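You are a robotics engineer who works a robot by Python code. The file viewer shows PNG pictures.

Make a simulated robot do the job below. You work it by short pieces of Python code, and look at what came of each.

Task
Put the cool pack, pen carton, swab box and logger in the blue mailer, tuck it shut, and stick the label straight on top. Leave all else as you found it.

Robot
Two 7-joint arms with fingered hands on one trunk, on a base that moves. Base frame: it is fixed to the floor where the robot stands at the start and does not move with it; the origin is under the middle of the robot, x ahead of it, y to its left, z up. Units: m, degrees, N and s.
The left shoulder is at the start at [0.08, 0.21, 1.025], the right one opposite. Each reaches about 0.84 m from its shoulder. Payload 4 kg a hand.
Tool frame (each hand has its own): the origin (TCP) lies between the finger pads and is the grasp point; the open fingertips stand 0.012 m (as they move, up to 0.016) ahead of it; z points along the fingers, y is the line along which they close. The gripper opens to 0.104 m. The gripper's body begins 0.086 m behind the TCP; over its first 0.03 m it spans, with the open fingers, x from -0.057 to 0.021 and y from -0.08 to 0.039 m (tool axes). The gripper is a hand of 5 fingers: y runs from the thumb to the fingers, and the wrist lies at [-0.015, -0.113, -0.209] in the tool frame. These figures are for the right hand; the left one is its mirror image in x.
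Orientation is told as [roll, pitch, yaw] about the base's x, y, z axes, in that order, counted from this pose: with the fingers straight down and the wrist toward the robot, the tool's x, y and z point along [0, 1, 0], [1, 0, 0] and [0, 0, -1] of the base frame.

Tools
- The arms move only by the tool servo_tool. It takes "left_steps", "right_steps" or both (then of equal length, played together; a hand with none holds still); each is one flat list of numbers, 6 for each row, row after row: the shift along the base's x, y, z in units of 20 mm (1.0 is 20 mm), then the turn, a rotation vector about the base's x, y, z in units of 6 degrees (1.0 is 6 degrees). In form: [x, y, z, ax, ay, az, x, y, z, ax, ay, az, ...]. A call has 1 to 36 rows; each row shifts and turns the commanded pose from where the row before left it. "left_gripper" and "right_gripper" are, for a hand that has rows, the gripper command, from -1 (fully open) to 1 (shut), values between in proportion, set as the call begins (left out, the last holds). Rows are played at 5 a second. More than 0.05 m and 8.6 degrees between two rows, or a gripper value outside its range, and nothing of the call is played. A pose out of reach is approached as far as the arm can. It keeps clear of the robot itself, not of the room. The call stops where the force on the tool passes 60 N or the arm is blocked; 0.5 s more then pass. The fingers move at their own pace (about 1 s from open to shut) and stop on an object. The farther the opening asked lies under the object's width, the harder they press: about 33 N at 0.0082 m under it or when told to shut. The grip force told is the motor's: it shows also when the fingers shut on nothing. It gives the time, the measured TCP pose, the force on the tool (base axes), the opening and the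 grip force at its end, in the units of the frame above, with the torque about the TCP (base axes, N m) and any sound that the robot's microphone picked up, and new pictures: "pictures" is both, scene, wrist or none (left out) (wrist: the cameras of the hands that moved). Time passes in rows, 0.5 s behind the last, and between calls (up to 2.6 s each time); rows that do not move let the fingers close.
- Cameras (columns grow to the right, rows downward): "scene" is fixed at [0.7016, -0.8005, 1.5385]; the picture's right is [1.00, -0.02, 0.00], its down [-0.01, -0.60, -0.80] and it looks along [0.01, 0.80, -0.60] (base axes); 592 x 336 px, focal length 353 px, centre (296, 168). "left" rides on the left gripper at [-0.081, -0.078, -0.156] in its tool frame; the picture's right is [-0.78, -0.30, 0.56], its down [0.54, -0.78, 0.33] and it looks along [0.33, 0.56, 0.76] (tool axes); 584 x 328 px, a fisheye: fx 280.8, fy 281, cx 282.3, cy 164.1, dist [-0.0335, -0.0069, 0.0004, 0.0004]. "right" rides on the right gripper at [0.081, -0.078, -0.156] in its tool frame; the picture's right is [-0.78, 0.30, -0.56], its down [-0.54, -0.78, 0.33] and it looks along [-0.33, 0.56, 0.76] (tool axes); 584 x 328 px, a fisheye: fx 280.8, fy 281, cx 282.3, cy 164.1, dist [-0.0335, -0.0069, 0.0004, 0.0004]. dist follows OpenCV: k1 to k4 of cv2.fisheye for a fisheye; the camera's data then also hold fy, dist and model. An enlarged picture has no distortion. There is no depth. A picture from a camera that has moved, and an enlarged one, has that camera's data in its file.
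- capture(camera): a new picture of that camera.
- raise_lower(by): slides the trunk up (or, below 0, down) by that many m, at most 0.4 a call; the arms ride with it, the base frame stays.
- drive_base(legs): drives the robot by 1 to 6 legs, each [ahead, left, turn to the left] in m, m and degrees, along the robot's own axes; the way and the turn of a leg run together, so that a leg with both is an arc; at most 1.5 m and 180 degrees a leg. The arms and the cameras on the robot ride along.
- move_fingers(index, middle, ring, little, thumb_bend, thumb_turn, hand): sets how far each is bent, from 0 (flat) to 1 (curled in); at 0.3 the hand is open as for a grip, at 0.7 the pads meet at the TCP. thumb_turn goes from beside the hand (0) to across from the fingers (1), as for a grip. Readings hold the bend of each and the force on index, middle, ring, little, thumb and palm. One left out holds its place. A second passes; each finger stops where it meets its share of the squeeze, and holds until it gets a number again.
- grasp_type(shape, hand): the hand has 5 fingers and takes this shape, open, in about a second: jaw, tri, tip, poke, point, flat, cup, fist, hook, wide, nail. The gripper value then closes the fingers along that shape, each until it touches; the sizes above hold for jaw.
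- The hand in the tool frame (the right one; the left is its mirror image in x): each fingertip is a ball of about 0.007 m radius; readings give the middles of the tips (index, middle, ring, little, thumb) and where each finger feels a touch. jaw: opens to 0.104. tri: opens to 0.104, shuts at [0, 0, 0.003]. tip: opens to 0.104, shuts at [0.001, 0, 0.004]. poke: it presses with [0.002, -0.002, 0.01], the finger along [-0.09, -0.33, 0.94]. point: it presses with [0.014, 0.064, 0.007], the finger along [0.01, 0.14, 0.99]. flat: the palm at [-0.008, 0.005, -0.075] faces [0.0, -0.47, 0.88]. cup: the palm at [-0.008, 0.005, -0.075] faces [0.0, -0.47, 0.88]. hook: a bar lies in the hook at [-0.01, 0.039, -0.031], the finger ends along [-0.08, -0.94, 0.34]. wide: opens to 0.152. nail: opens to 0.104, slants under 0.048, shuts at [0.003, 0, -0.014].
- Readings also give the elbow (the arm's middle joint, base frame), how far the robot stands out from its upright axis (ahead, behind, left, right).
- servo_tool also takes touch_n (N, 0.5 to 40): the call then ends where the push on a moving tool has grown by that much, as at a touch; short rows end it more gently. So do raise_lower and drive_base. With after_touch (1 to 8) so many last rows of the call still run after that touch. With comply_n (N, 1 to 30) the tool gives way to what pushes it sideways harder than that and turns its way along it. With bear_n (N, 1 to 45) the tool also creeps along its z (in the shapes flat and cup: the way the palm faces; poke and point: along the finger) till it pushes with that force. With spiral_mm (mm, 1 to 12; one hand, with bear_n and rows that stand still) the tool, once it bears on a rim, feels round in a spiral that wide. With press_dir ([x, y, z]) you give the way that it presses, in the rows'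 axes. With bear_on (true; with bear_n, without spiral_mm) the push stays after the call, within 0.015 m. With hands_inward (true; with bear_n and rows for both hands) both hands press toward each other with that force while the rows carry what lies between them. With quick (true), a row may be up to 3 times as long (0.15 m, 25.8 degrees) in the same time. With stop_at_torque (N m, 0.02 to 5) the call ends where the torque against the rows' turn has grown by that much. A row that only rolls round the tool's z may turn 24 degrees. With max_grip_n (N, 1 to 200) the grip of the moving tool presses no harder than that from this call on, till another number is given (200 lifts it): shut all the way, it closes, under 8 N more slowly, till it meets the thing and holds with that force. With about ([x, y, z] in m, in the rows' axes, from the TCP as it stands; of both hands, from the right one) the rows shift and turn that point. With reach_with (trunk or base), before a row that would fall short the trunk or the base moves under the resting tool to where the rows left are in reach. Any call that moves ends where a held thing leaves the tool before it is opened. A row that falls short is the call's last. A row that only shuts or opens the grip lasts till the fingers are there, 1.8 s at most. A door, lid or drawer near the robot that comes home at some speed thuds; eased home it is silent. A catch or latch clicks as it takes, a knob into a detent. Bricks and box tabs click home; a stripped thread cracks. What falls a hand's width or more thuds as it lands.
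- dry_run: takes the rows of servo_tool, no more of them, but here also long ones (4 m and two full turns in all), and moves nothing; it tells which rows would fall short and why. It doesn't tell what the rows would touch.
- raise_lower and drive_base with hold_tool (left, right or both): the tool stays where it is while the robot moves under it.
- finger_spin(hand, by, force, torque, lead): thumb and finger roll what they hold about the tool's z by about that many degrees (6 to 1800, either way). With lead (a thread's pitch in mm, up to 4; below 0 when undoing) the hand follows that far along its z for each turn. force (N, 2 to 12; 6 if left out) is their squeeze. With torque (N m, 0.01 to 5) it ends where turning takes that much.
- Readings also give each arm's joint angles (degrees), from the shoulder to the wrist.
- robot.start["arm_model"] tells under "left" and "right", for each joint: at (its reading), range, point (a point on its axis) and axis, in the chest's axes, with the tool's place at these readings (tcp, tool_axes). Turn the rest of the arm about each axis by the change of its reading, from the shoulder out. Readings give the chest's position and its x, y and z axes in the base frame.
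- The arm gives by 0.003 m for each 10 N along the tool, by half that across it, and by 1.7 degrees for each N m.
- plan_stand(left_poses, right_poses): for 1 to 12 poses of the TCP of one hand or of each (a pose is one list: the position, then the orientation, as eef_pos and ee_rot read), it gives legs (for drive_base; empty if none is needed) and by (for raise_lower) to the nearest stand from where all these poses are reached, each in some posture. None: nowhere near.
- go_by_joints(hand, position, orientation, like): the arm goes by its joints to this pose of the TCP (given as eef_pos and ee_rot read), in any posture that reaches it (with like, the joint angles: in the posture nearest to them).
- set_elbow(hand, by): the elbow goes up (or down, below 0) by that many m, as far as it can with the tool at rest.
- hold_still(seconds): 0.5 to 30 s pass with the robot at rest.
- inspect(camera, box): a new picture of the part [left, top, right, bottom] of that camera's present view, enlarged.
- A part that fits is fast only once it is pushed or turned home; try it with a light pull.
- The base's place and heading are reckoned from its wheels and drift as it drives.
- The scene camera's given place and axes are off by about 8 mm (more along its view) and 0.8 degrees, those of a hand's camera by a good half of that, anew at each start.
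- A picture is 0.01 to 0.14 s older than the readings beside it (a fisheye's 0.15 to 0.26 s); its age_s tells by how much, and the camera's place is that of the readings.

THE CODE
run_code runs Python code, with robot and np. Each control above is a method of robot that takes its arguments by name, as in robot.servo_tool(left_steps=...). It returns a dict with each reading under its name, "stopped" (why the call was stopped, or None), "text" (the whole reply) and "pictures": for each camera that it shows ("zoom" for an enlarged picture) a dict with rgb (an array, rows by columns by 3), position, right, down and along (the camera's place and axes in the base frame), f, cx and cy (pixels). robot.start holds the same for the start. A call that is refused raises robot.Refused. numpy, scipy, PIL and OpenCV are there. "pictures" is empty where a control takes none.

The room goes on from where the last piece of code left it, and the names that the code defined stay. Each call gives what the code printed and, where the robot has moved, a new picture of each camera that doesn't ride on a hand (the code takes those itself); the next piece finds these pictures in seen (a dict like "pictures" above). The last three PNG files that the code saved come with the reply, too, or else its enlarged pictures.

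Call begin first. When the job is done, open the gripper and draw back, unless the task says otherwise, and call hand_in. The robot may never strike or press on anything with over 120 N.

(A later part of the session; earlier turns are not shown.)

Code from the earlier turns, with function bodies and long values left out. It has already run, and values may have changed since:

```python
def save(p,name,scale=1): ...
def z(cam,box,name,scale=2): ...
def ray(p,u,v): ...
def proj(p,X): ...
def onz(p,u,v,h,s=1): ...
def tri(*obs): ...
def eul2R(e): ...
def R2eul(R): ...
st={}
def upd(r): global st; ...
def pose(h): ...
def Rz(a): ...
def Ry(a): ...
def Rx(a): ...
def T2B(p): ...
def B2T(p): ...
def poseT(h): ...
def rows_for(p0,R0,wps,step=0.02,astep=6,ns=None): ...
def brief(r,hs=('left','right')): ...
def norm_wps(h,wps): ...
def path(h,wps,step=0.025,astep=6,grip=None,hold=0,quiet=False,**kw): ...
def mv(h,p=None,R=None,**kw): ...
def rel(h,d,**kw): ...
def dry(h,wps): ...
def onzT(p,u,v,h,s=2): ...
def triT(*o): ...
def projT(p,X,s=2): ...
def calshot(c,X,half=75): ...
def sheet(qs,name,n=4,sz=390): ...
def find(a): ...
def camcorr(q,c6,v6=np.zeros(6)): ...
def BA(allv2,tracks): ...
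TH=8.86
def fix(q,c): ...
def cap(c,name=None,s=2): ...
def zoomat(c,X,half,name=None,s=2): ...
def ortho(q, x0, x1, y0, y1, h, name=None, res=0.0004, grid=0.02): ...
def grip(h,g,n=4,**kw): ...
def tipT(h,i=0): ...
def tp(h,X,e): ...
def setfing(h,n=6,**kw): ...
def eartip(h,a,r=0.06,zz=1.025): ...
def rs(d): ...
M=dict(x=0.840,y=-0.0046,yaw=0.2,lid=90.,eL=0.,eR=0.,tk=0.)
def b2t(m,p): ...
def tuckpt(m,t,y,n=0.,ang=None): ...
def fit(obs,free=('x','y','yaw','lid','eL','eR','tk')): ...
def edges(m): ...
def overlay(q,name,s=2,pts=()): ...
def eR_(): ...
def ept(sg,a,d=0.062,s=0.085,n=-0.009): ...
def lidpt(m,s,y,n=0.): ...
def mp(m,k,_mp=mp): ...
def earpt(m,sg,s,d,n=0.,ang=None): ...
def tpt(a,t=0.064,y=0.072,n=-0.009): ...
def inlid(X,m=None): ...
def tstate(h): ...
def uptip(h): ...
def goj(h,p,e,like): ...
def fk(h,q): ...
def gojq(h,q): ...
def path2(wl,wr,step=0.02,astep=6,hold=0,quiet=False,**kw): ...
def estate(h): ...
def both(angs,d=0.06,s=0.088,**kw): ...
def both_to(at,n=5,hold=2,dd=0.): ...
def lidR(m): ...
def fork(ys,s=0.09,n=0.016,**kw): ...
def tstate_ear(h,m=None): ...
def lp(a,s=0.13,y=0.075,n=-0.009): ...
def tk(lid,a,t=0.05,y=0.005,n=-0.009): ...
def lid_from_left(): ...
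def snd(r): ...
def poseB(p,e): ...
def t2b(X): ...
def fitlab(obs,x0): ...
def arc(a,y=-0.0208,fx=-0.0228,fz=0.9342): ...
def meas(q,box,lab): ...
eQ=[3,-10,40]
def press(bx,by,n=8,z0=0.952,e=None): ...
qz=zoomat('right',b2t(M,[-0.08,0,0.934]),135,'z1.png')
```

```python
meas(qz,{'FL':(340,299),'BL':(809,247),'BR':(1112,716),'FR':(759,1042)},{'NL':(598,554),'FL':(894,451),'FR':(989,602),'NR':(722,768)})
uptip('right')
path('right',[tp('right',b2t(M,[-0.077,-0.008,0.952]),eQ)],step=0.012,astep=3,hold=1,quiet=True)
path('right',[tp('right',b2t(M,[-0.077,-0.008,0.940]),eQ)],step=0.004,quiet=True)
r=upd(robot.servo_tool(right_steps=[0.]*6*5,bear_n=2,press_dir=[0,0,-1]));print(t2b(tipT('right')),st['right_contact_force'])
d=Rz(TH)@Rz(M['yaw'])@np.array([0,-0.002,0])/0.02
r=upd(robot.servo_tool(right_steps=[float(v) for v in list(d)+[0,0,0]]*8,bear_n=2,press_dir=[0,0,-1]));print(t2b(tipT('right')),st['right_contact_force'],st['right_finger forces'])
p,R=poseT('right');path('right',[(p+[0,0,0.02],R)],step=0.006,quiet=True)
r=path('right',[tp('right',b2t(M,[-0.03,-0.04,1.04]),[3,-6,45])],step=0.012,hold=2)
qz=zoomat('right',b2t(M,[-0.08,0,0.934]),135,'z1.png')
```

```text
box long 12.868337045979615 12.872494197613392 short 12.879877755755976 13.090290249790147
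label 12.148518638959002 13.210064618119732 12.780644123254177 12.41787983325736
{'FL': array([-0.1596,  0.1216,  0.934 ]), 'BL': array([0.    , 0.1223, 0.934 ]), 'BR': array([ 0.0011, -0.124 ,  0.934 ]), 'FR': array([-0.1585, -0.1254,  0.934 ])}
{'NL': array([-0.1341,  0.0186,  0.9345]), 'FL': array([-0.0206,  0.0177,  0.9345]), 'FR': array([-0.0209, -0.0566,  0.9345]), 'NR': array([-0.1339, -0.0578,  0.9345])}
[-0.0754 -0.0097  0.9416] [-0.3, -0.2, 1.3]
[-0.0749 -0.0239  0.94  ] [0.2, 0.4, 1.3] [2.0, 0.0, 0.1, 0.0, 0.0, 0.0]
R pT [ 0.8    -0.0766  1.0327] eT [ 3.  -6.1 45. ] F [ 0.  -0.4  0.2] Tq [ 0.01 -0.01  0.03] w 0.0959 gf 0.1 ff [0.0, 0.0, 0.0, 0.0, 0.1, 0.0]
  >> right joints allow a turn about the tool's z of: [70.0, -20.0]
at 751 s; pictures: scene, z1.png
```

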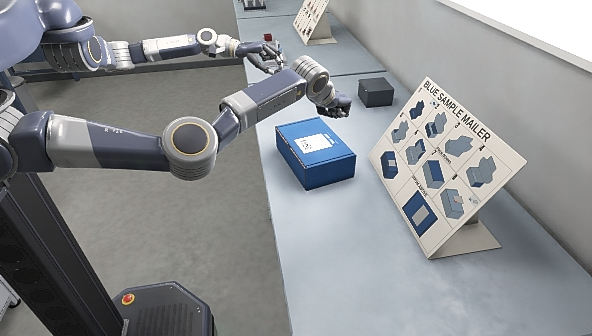

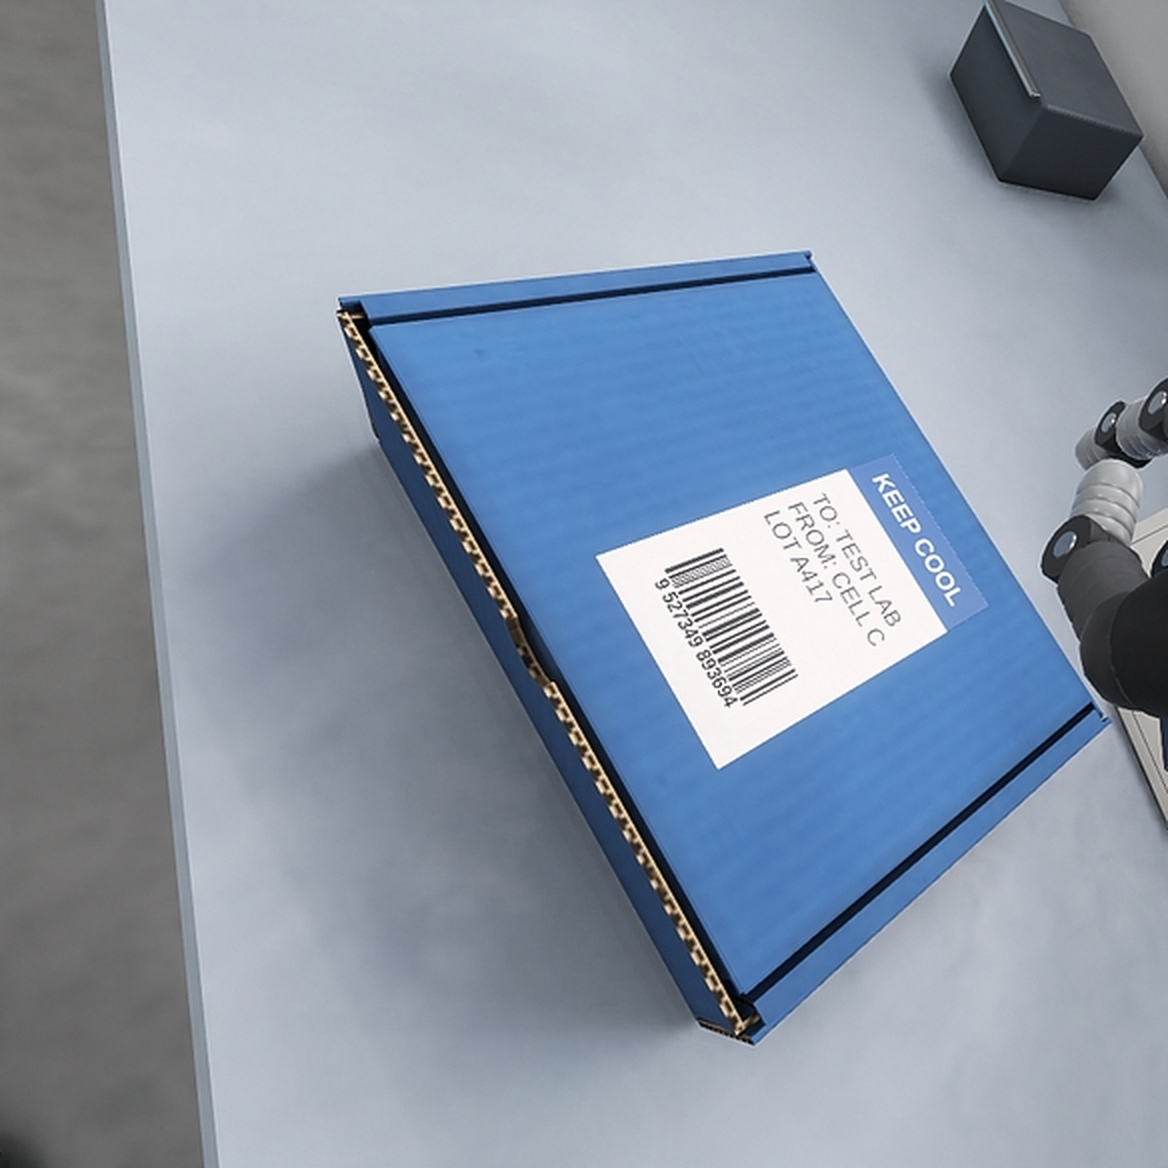

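```python
meas(qz,{'FL':(337,298),'BL':(810,251),'BR':(1111,720),'FR':(753,1045)},{'NL':(595,556),'FL':(894,455),'FR':(988,606),'NR':(718,769)})
print([k for k in st.keys()][35:])
path('right',[([0.74,-0.22,1.07],[30,0,15]),([0.69,-0.31,1.05],[60,0,0])],step=0.02,astep=5,hold=2)
r=robot.grasp_type(shape='jaw',hand='right');upd(r)
qz=zoomat('right',b2t(M,[-0.08,0,0.92]),95,'z1.png')
ql=zoomat('left',b2t(M,[-0.08,0,0.92]),95,'z2.png')
```

```text
box long 12.894451986589573 12.859747218654178 short 12.781024921970797 13.056366130751588
label 12.154759893502767 13.008479028832426 12.965492309654849 12.30773519275472
{'FL': array([-0.1601,  0.1228,  0.934 ]), 'BL': array([-0.0001,  0.1232,  0.934 ]), 'BR': array([ 0.0009, -0.1233,  0.934 ]), 'FR': array([-0.1589, -0.1245,  0.934 ])}
{'NL': array([-0.1347,  0.0191,  0.9345]), 'FL': array([-0.0208,  0.0182,  0.9345]), 'FR': array([-0.0212, -0.056 ,  0.9345]), 'NR': array([-0.1342, -0.0568,  0.9345])}
['left_mean force', 'right_mean force', 'left_touch', 'stopped in row 10 (left hand)', 'stopped in row 21 (left hand)', 'stopped in row 8 (left hand)', 'right_touch', 'stopped in row 9 (right hand)', 'stopped in row 9 (left hand)', 'right hand out of reach, approached as far as the arm can', 'stopped in row 10 (right hand)']
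R pT [ 0.6897 -0.3099  1.0485] eT [60.2  0.3 -0.2] F [-0.5  0.4  0.2] Tq [-0.   -0.01  0.02] w 0.0959 gf 0.1 ff [0.1, 0.0, 0.0, 0.0, 0.0, 0.0]
  >> right joints allow a turn about the tool's z of: [130.0, -90.0]
at 758 s; pictures: scene, z1.png, z2.png
```

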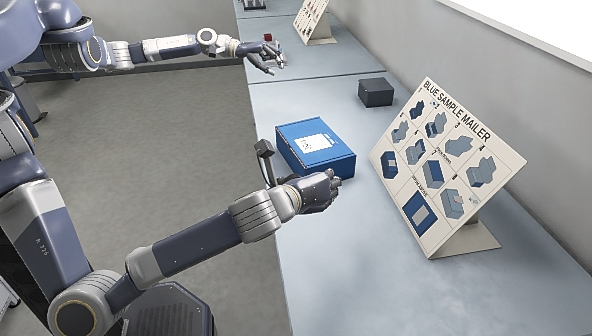

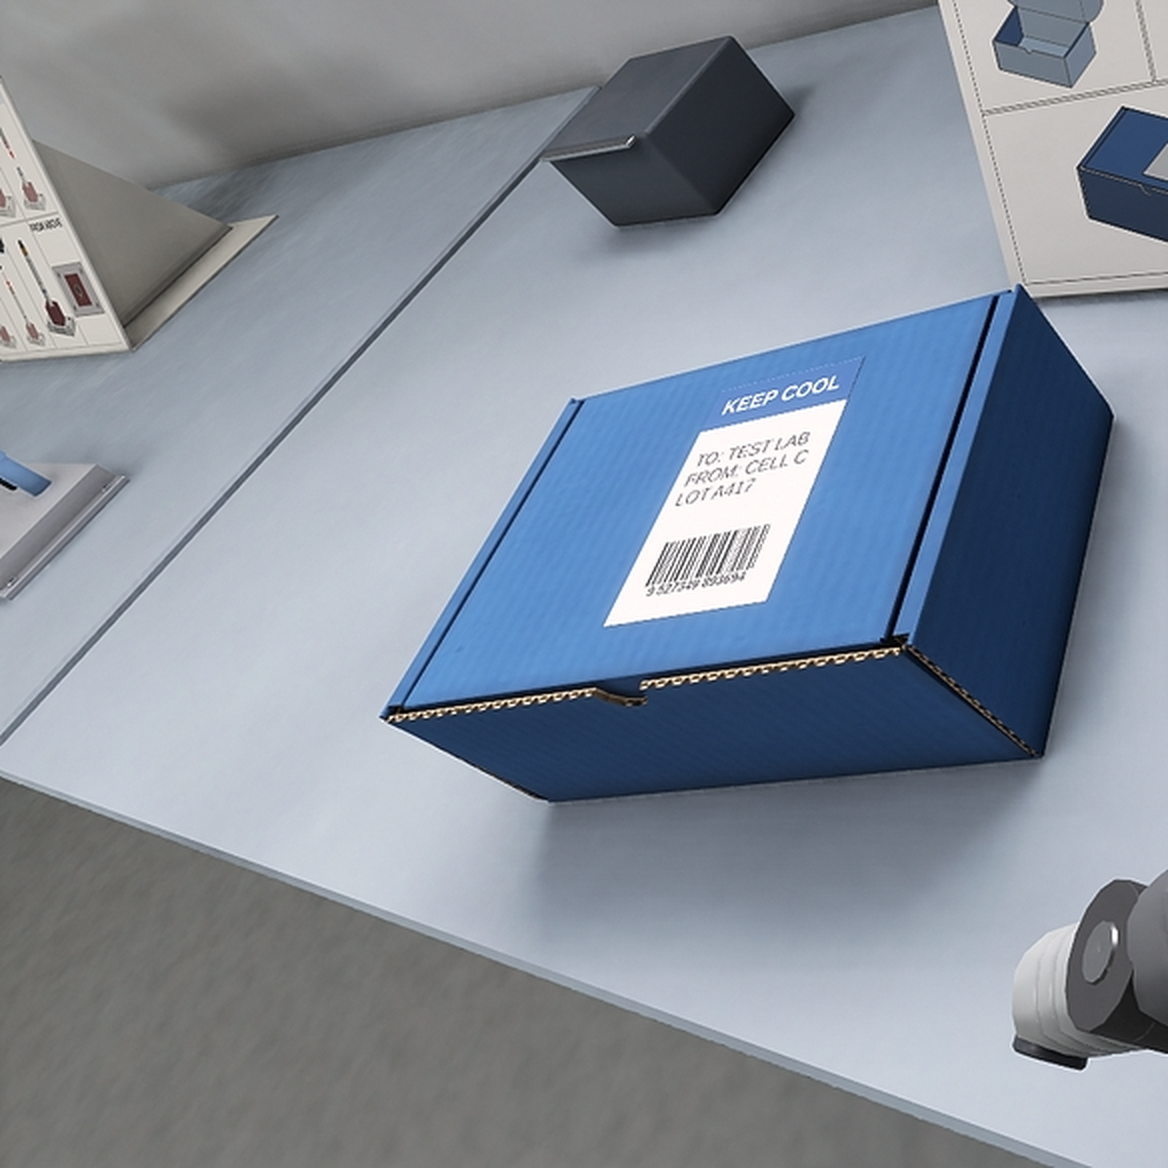

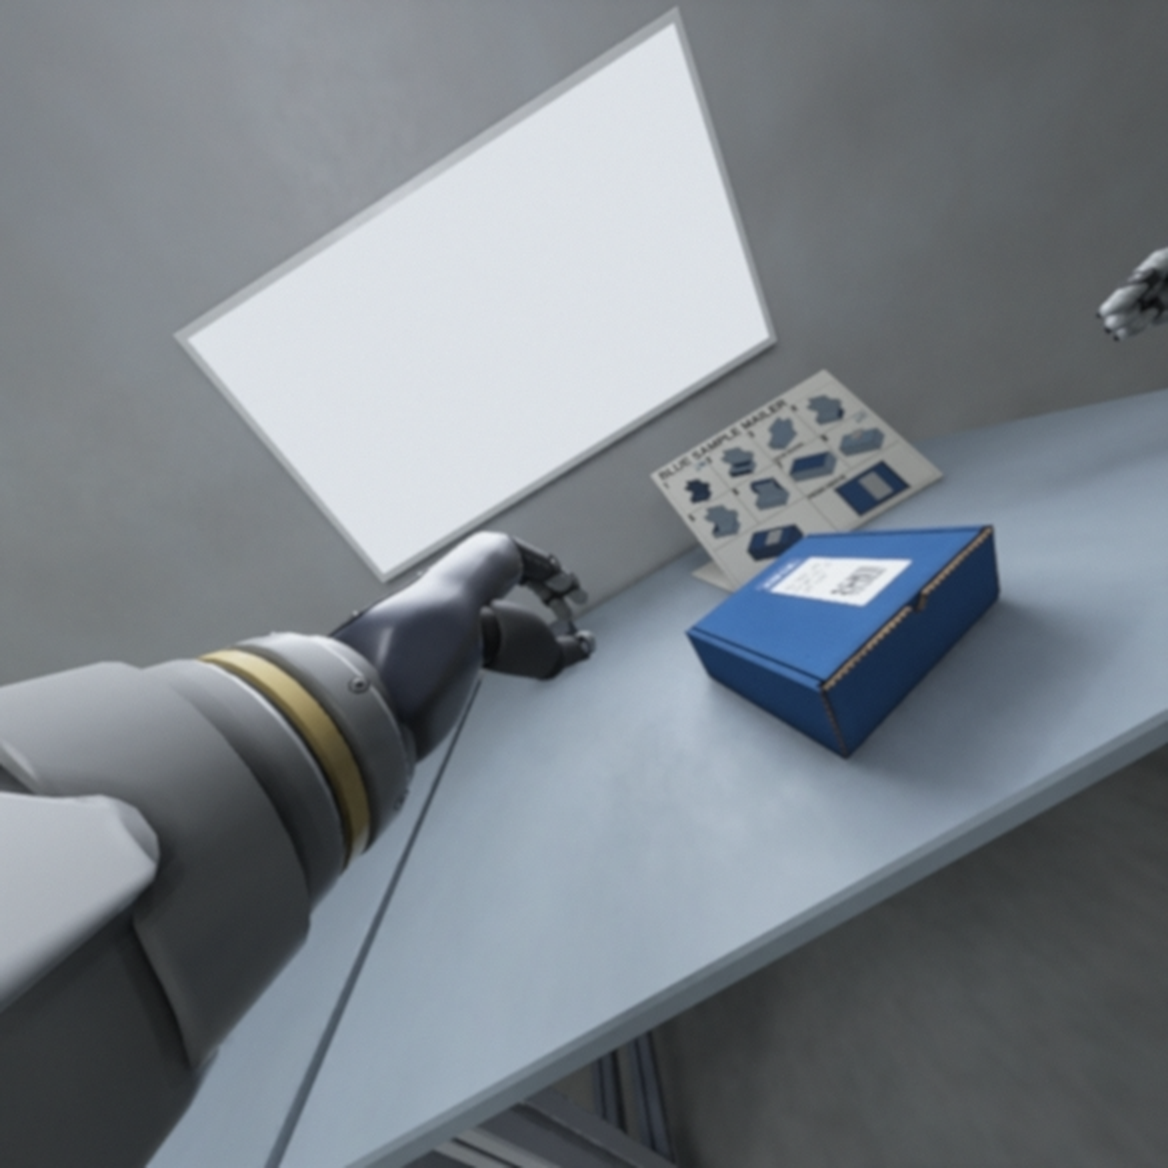

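```python
r=robot.grasp_type(shape='jaw',hand='left');upd(r)
grip('left',-1,3);grip('right',-1,3)
r=robot.raise_lower(by=0.06);upd(r)
r=robot.drive_base(legs=[[-0.15,0,0]]);upd(r);print(r['stopped'])
r=robot.hold_still(seconds=8);upd(r);brief(r,('left','right'))
qs=zoomat('scene',[0.78,0,0.92],45,'s1.png')
from PIL import Image
Image.fromarray(robot.start['pictures']['scene']['rgb']).save('start.png')
```

```text
None
L pT [0.5403 0.2403 1.1297] eT [-10.1 -39.8  -9.4] F [0.7 0.3 0.6] Tq [-0.02  0.01  0.01] w 0.0956 gf 0.0 ff [0.0, 0.0, 0.0, 0.0, 0.0, 0.0]
R pT [ 0.5423 -0.3085  1.1084] eT [59.9  0.1  0.2] F [ 0.2 -0.   0.4] Tq [-0.01 -0.01  0.03] w 0.0963 gf 0.1 ff [0.0, 0.0, 0.0, 0.0, 0.1, 0.0]
at 774 s; pictures: scene, s1.png, start.png
```

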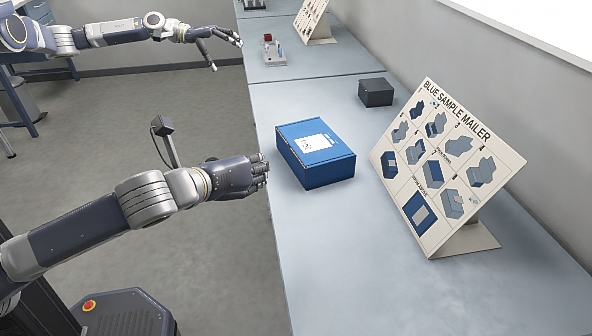

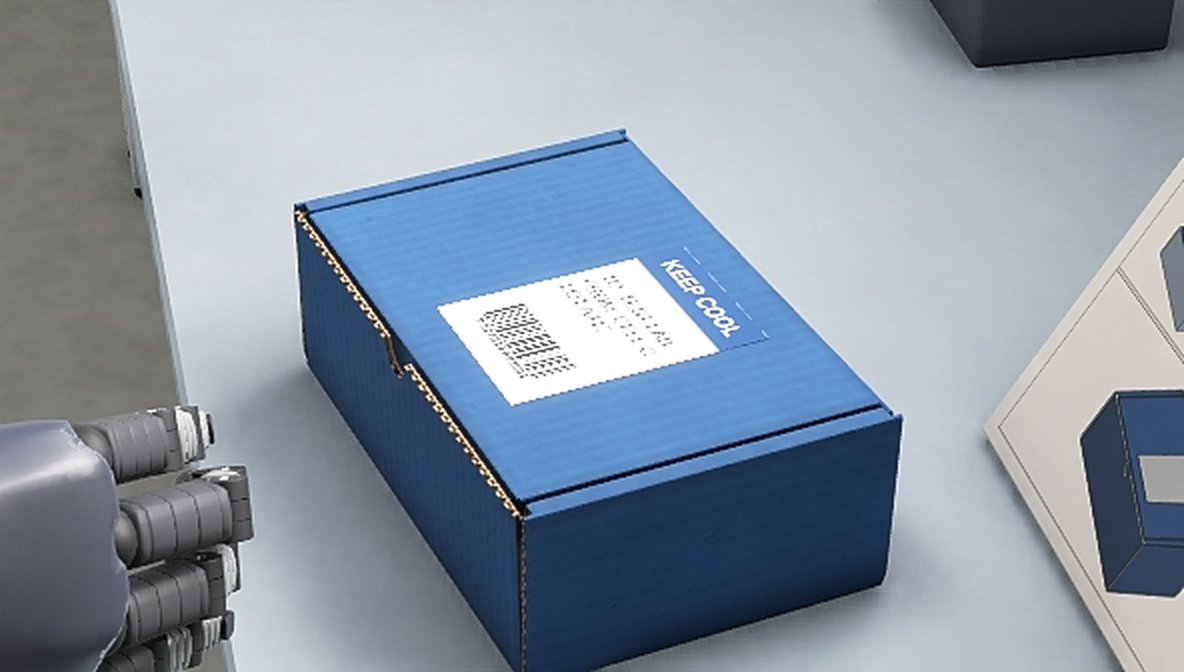

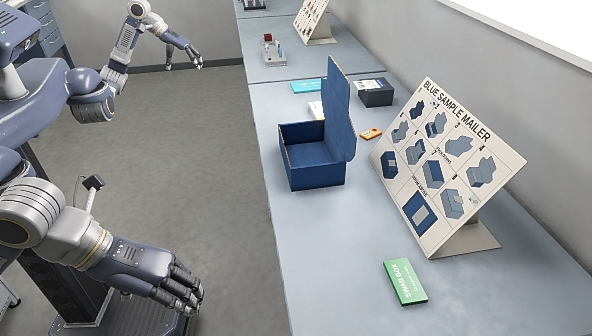

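Request:
hand_in()

```text
Handed in.
```

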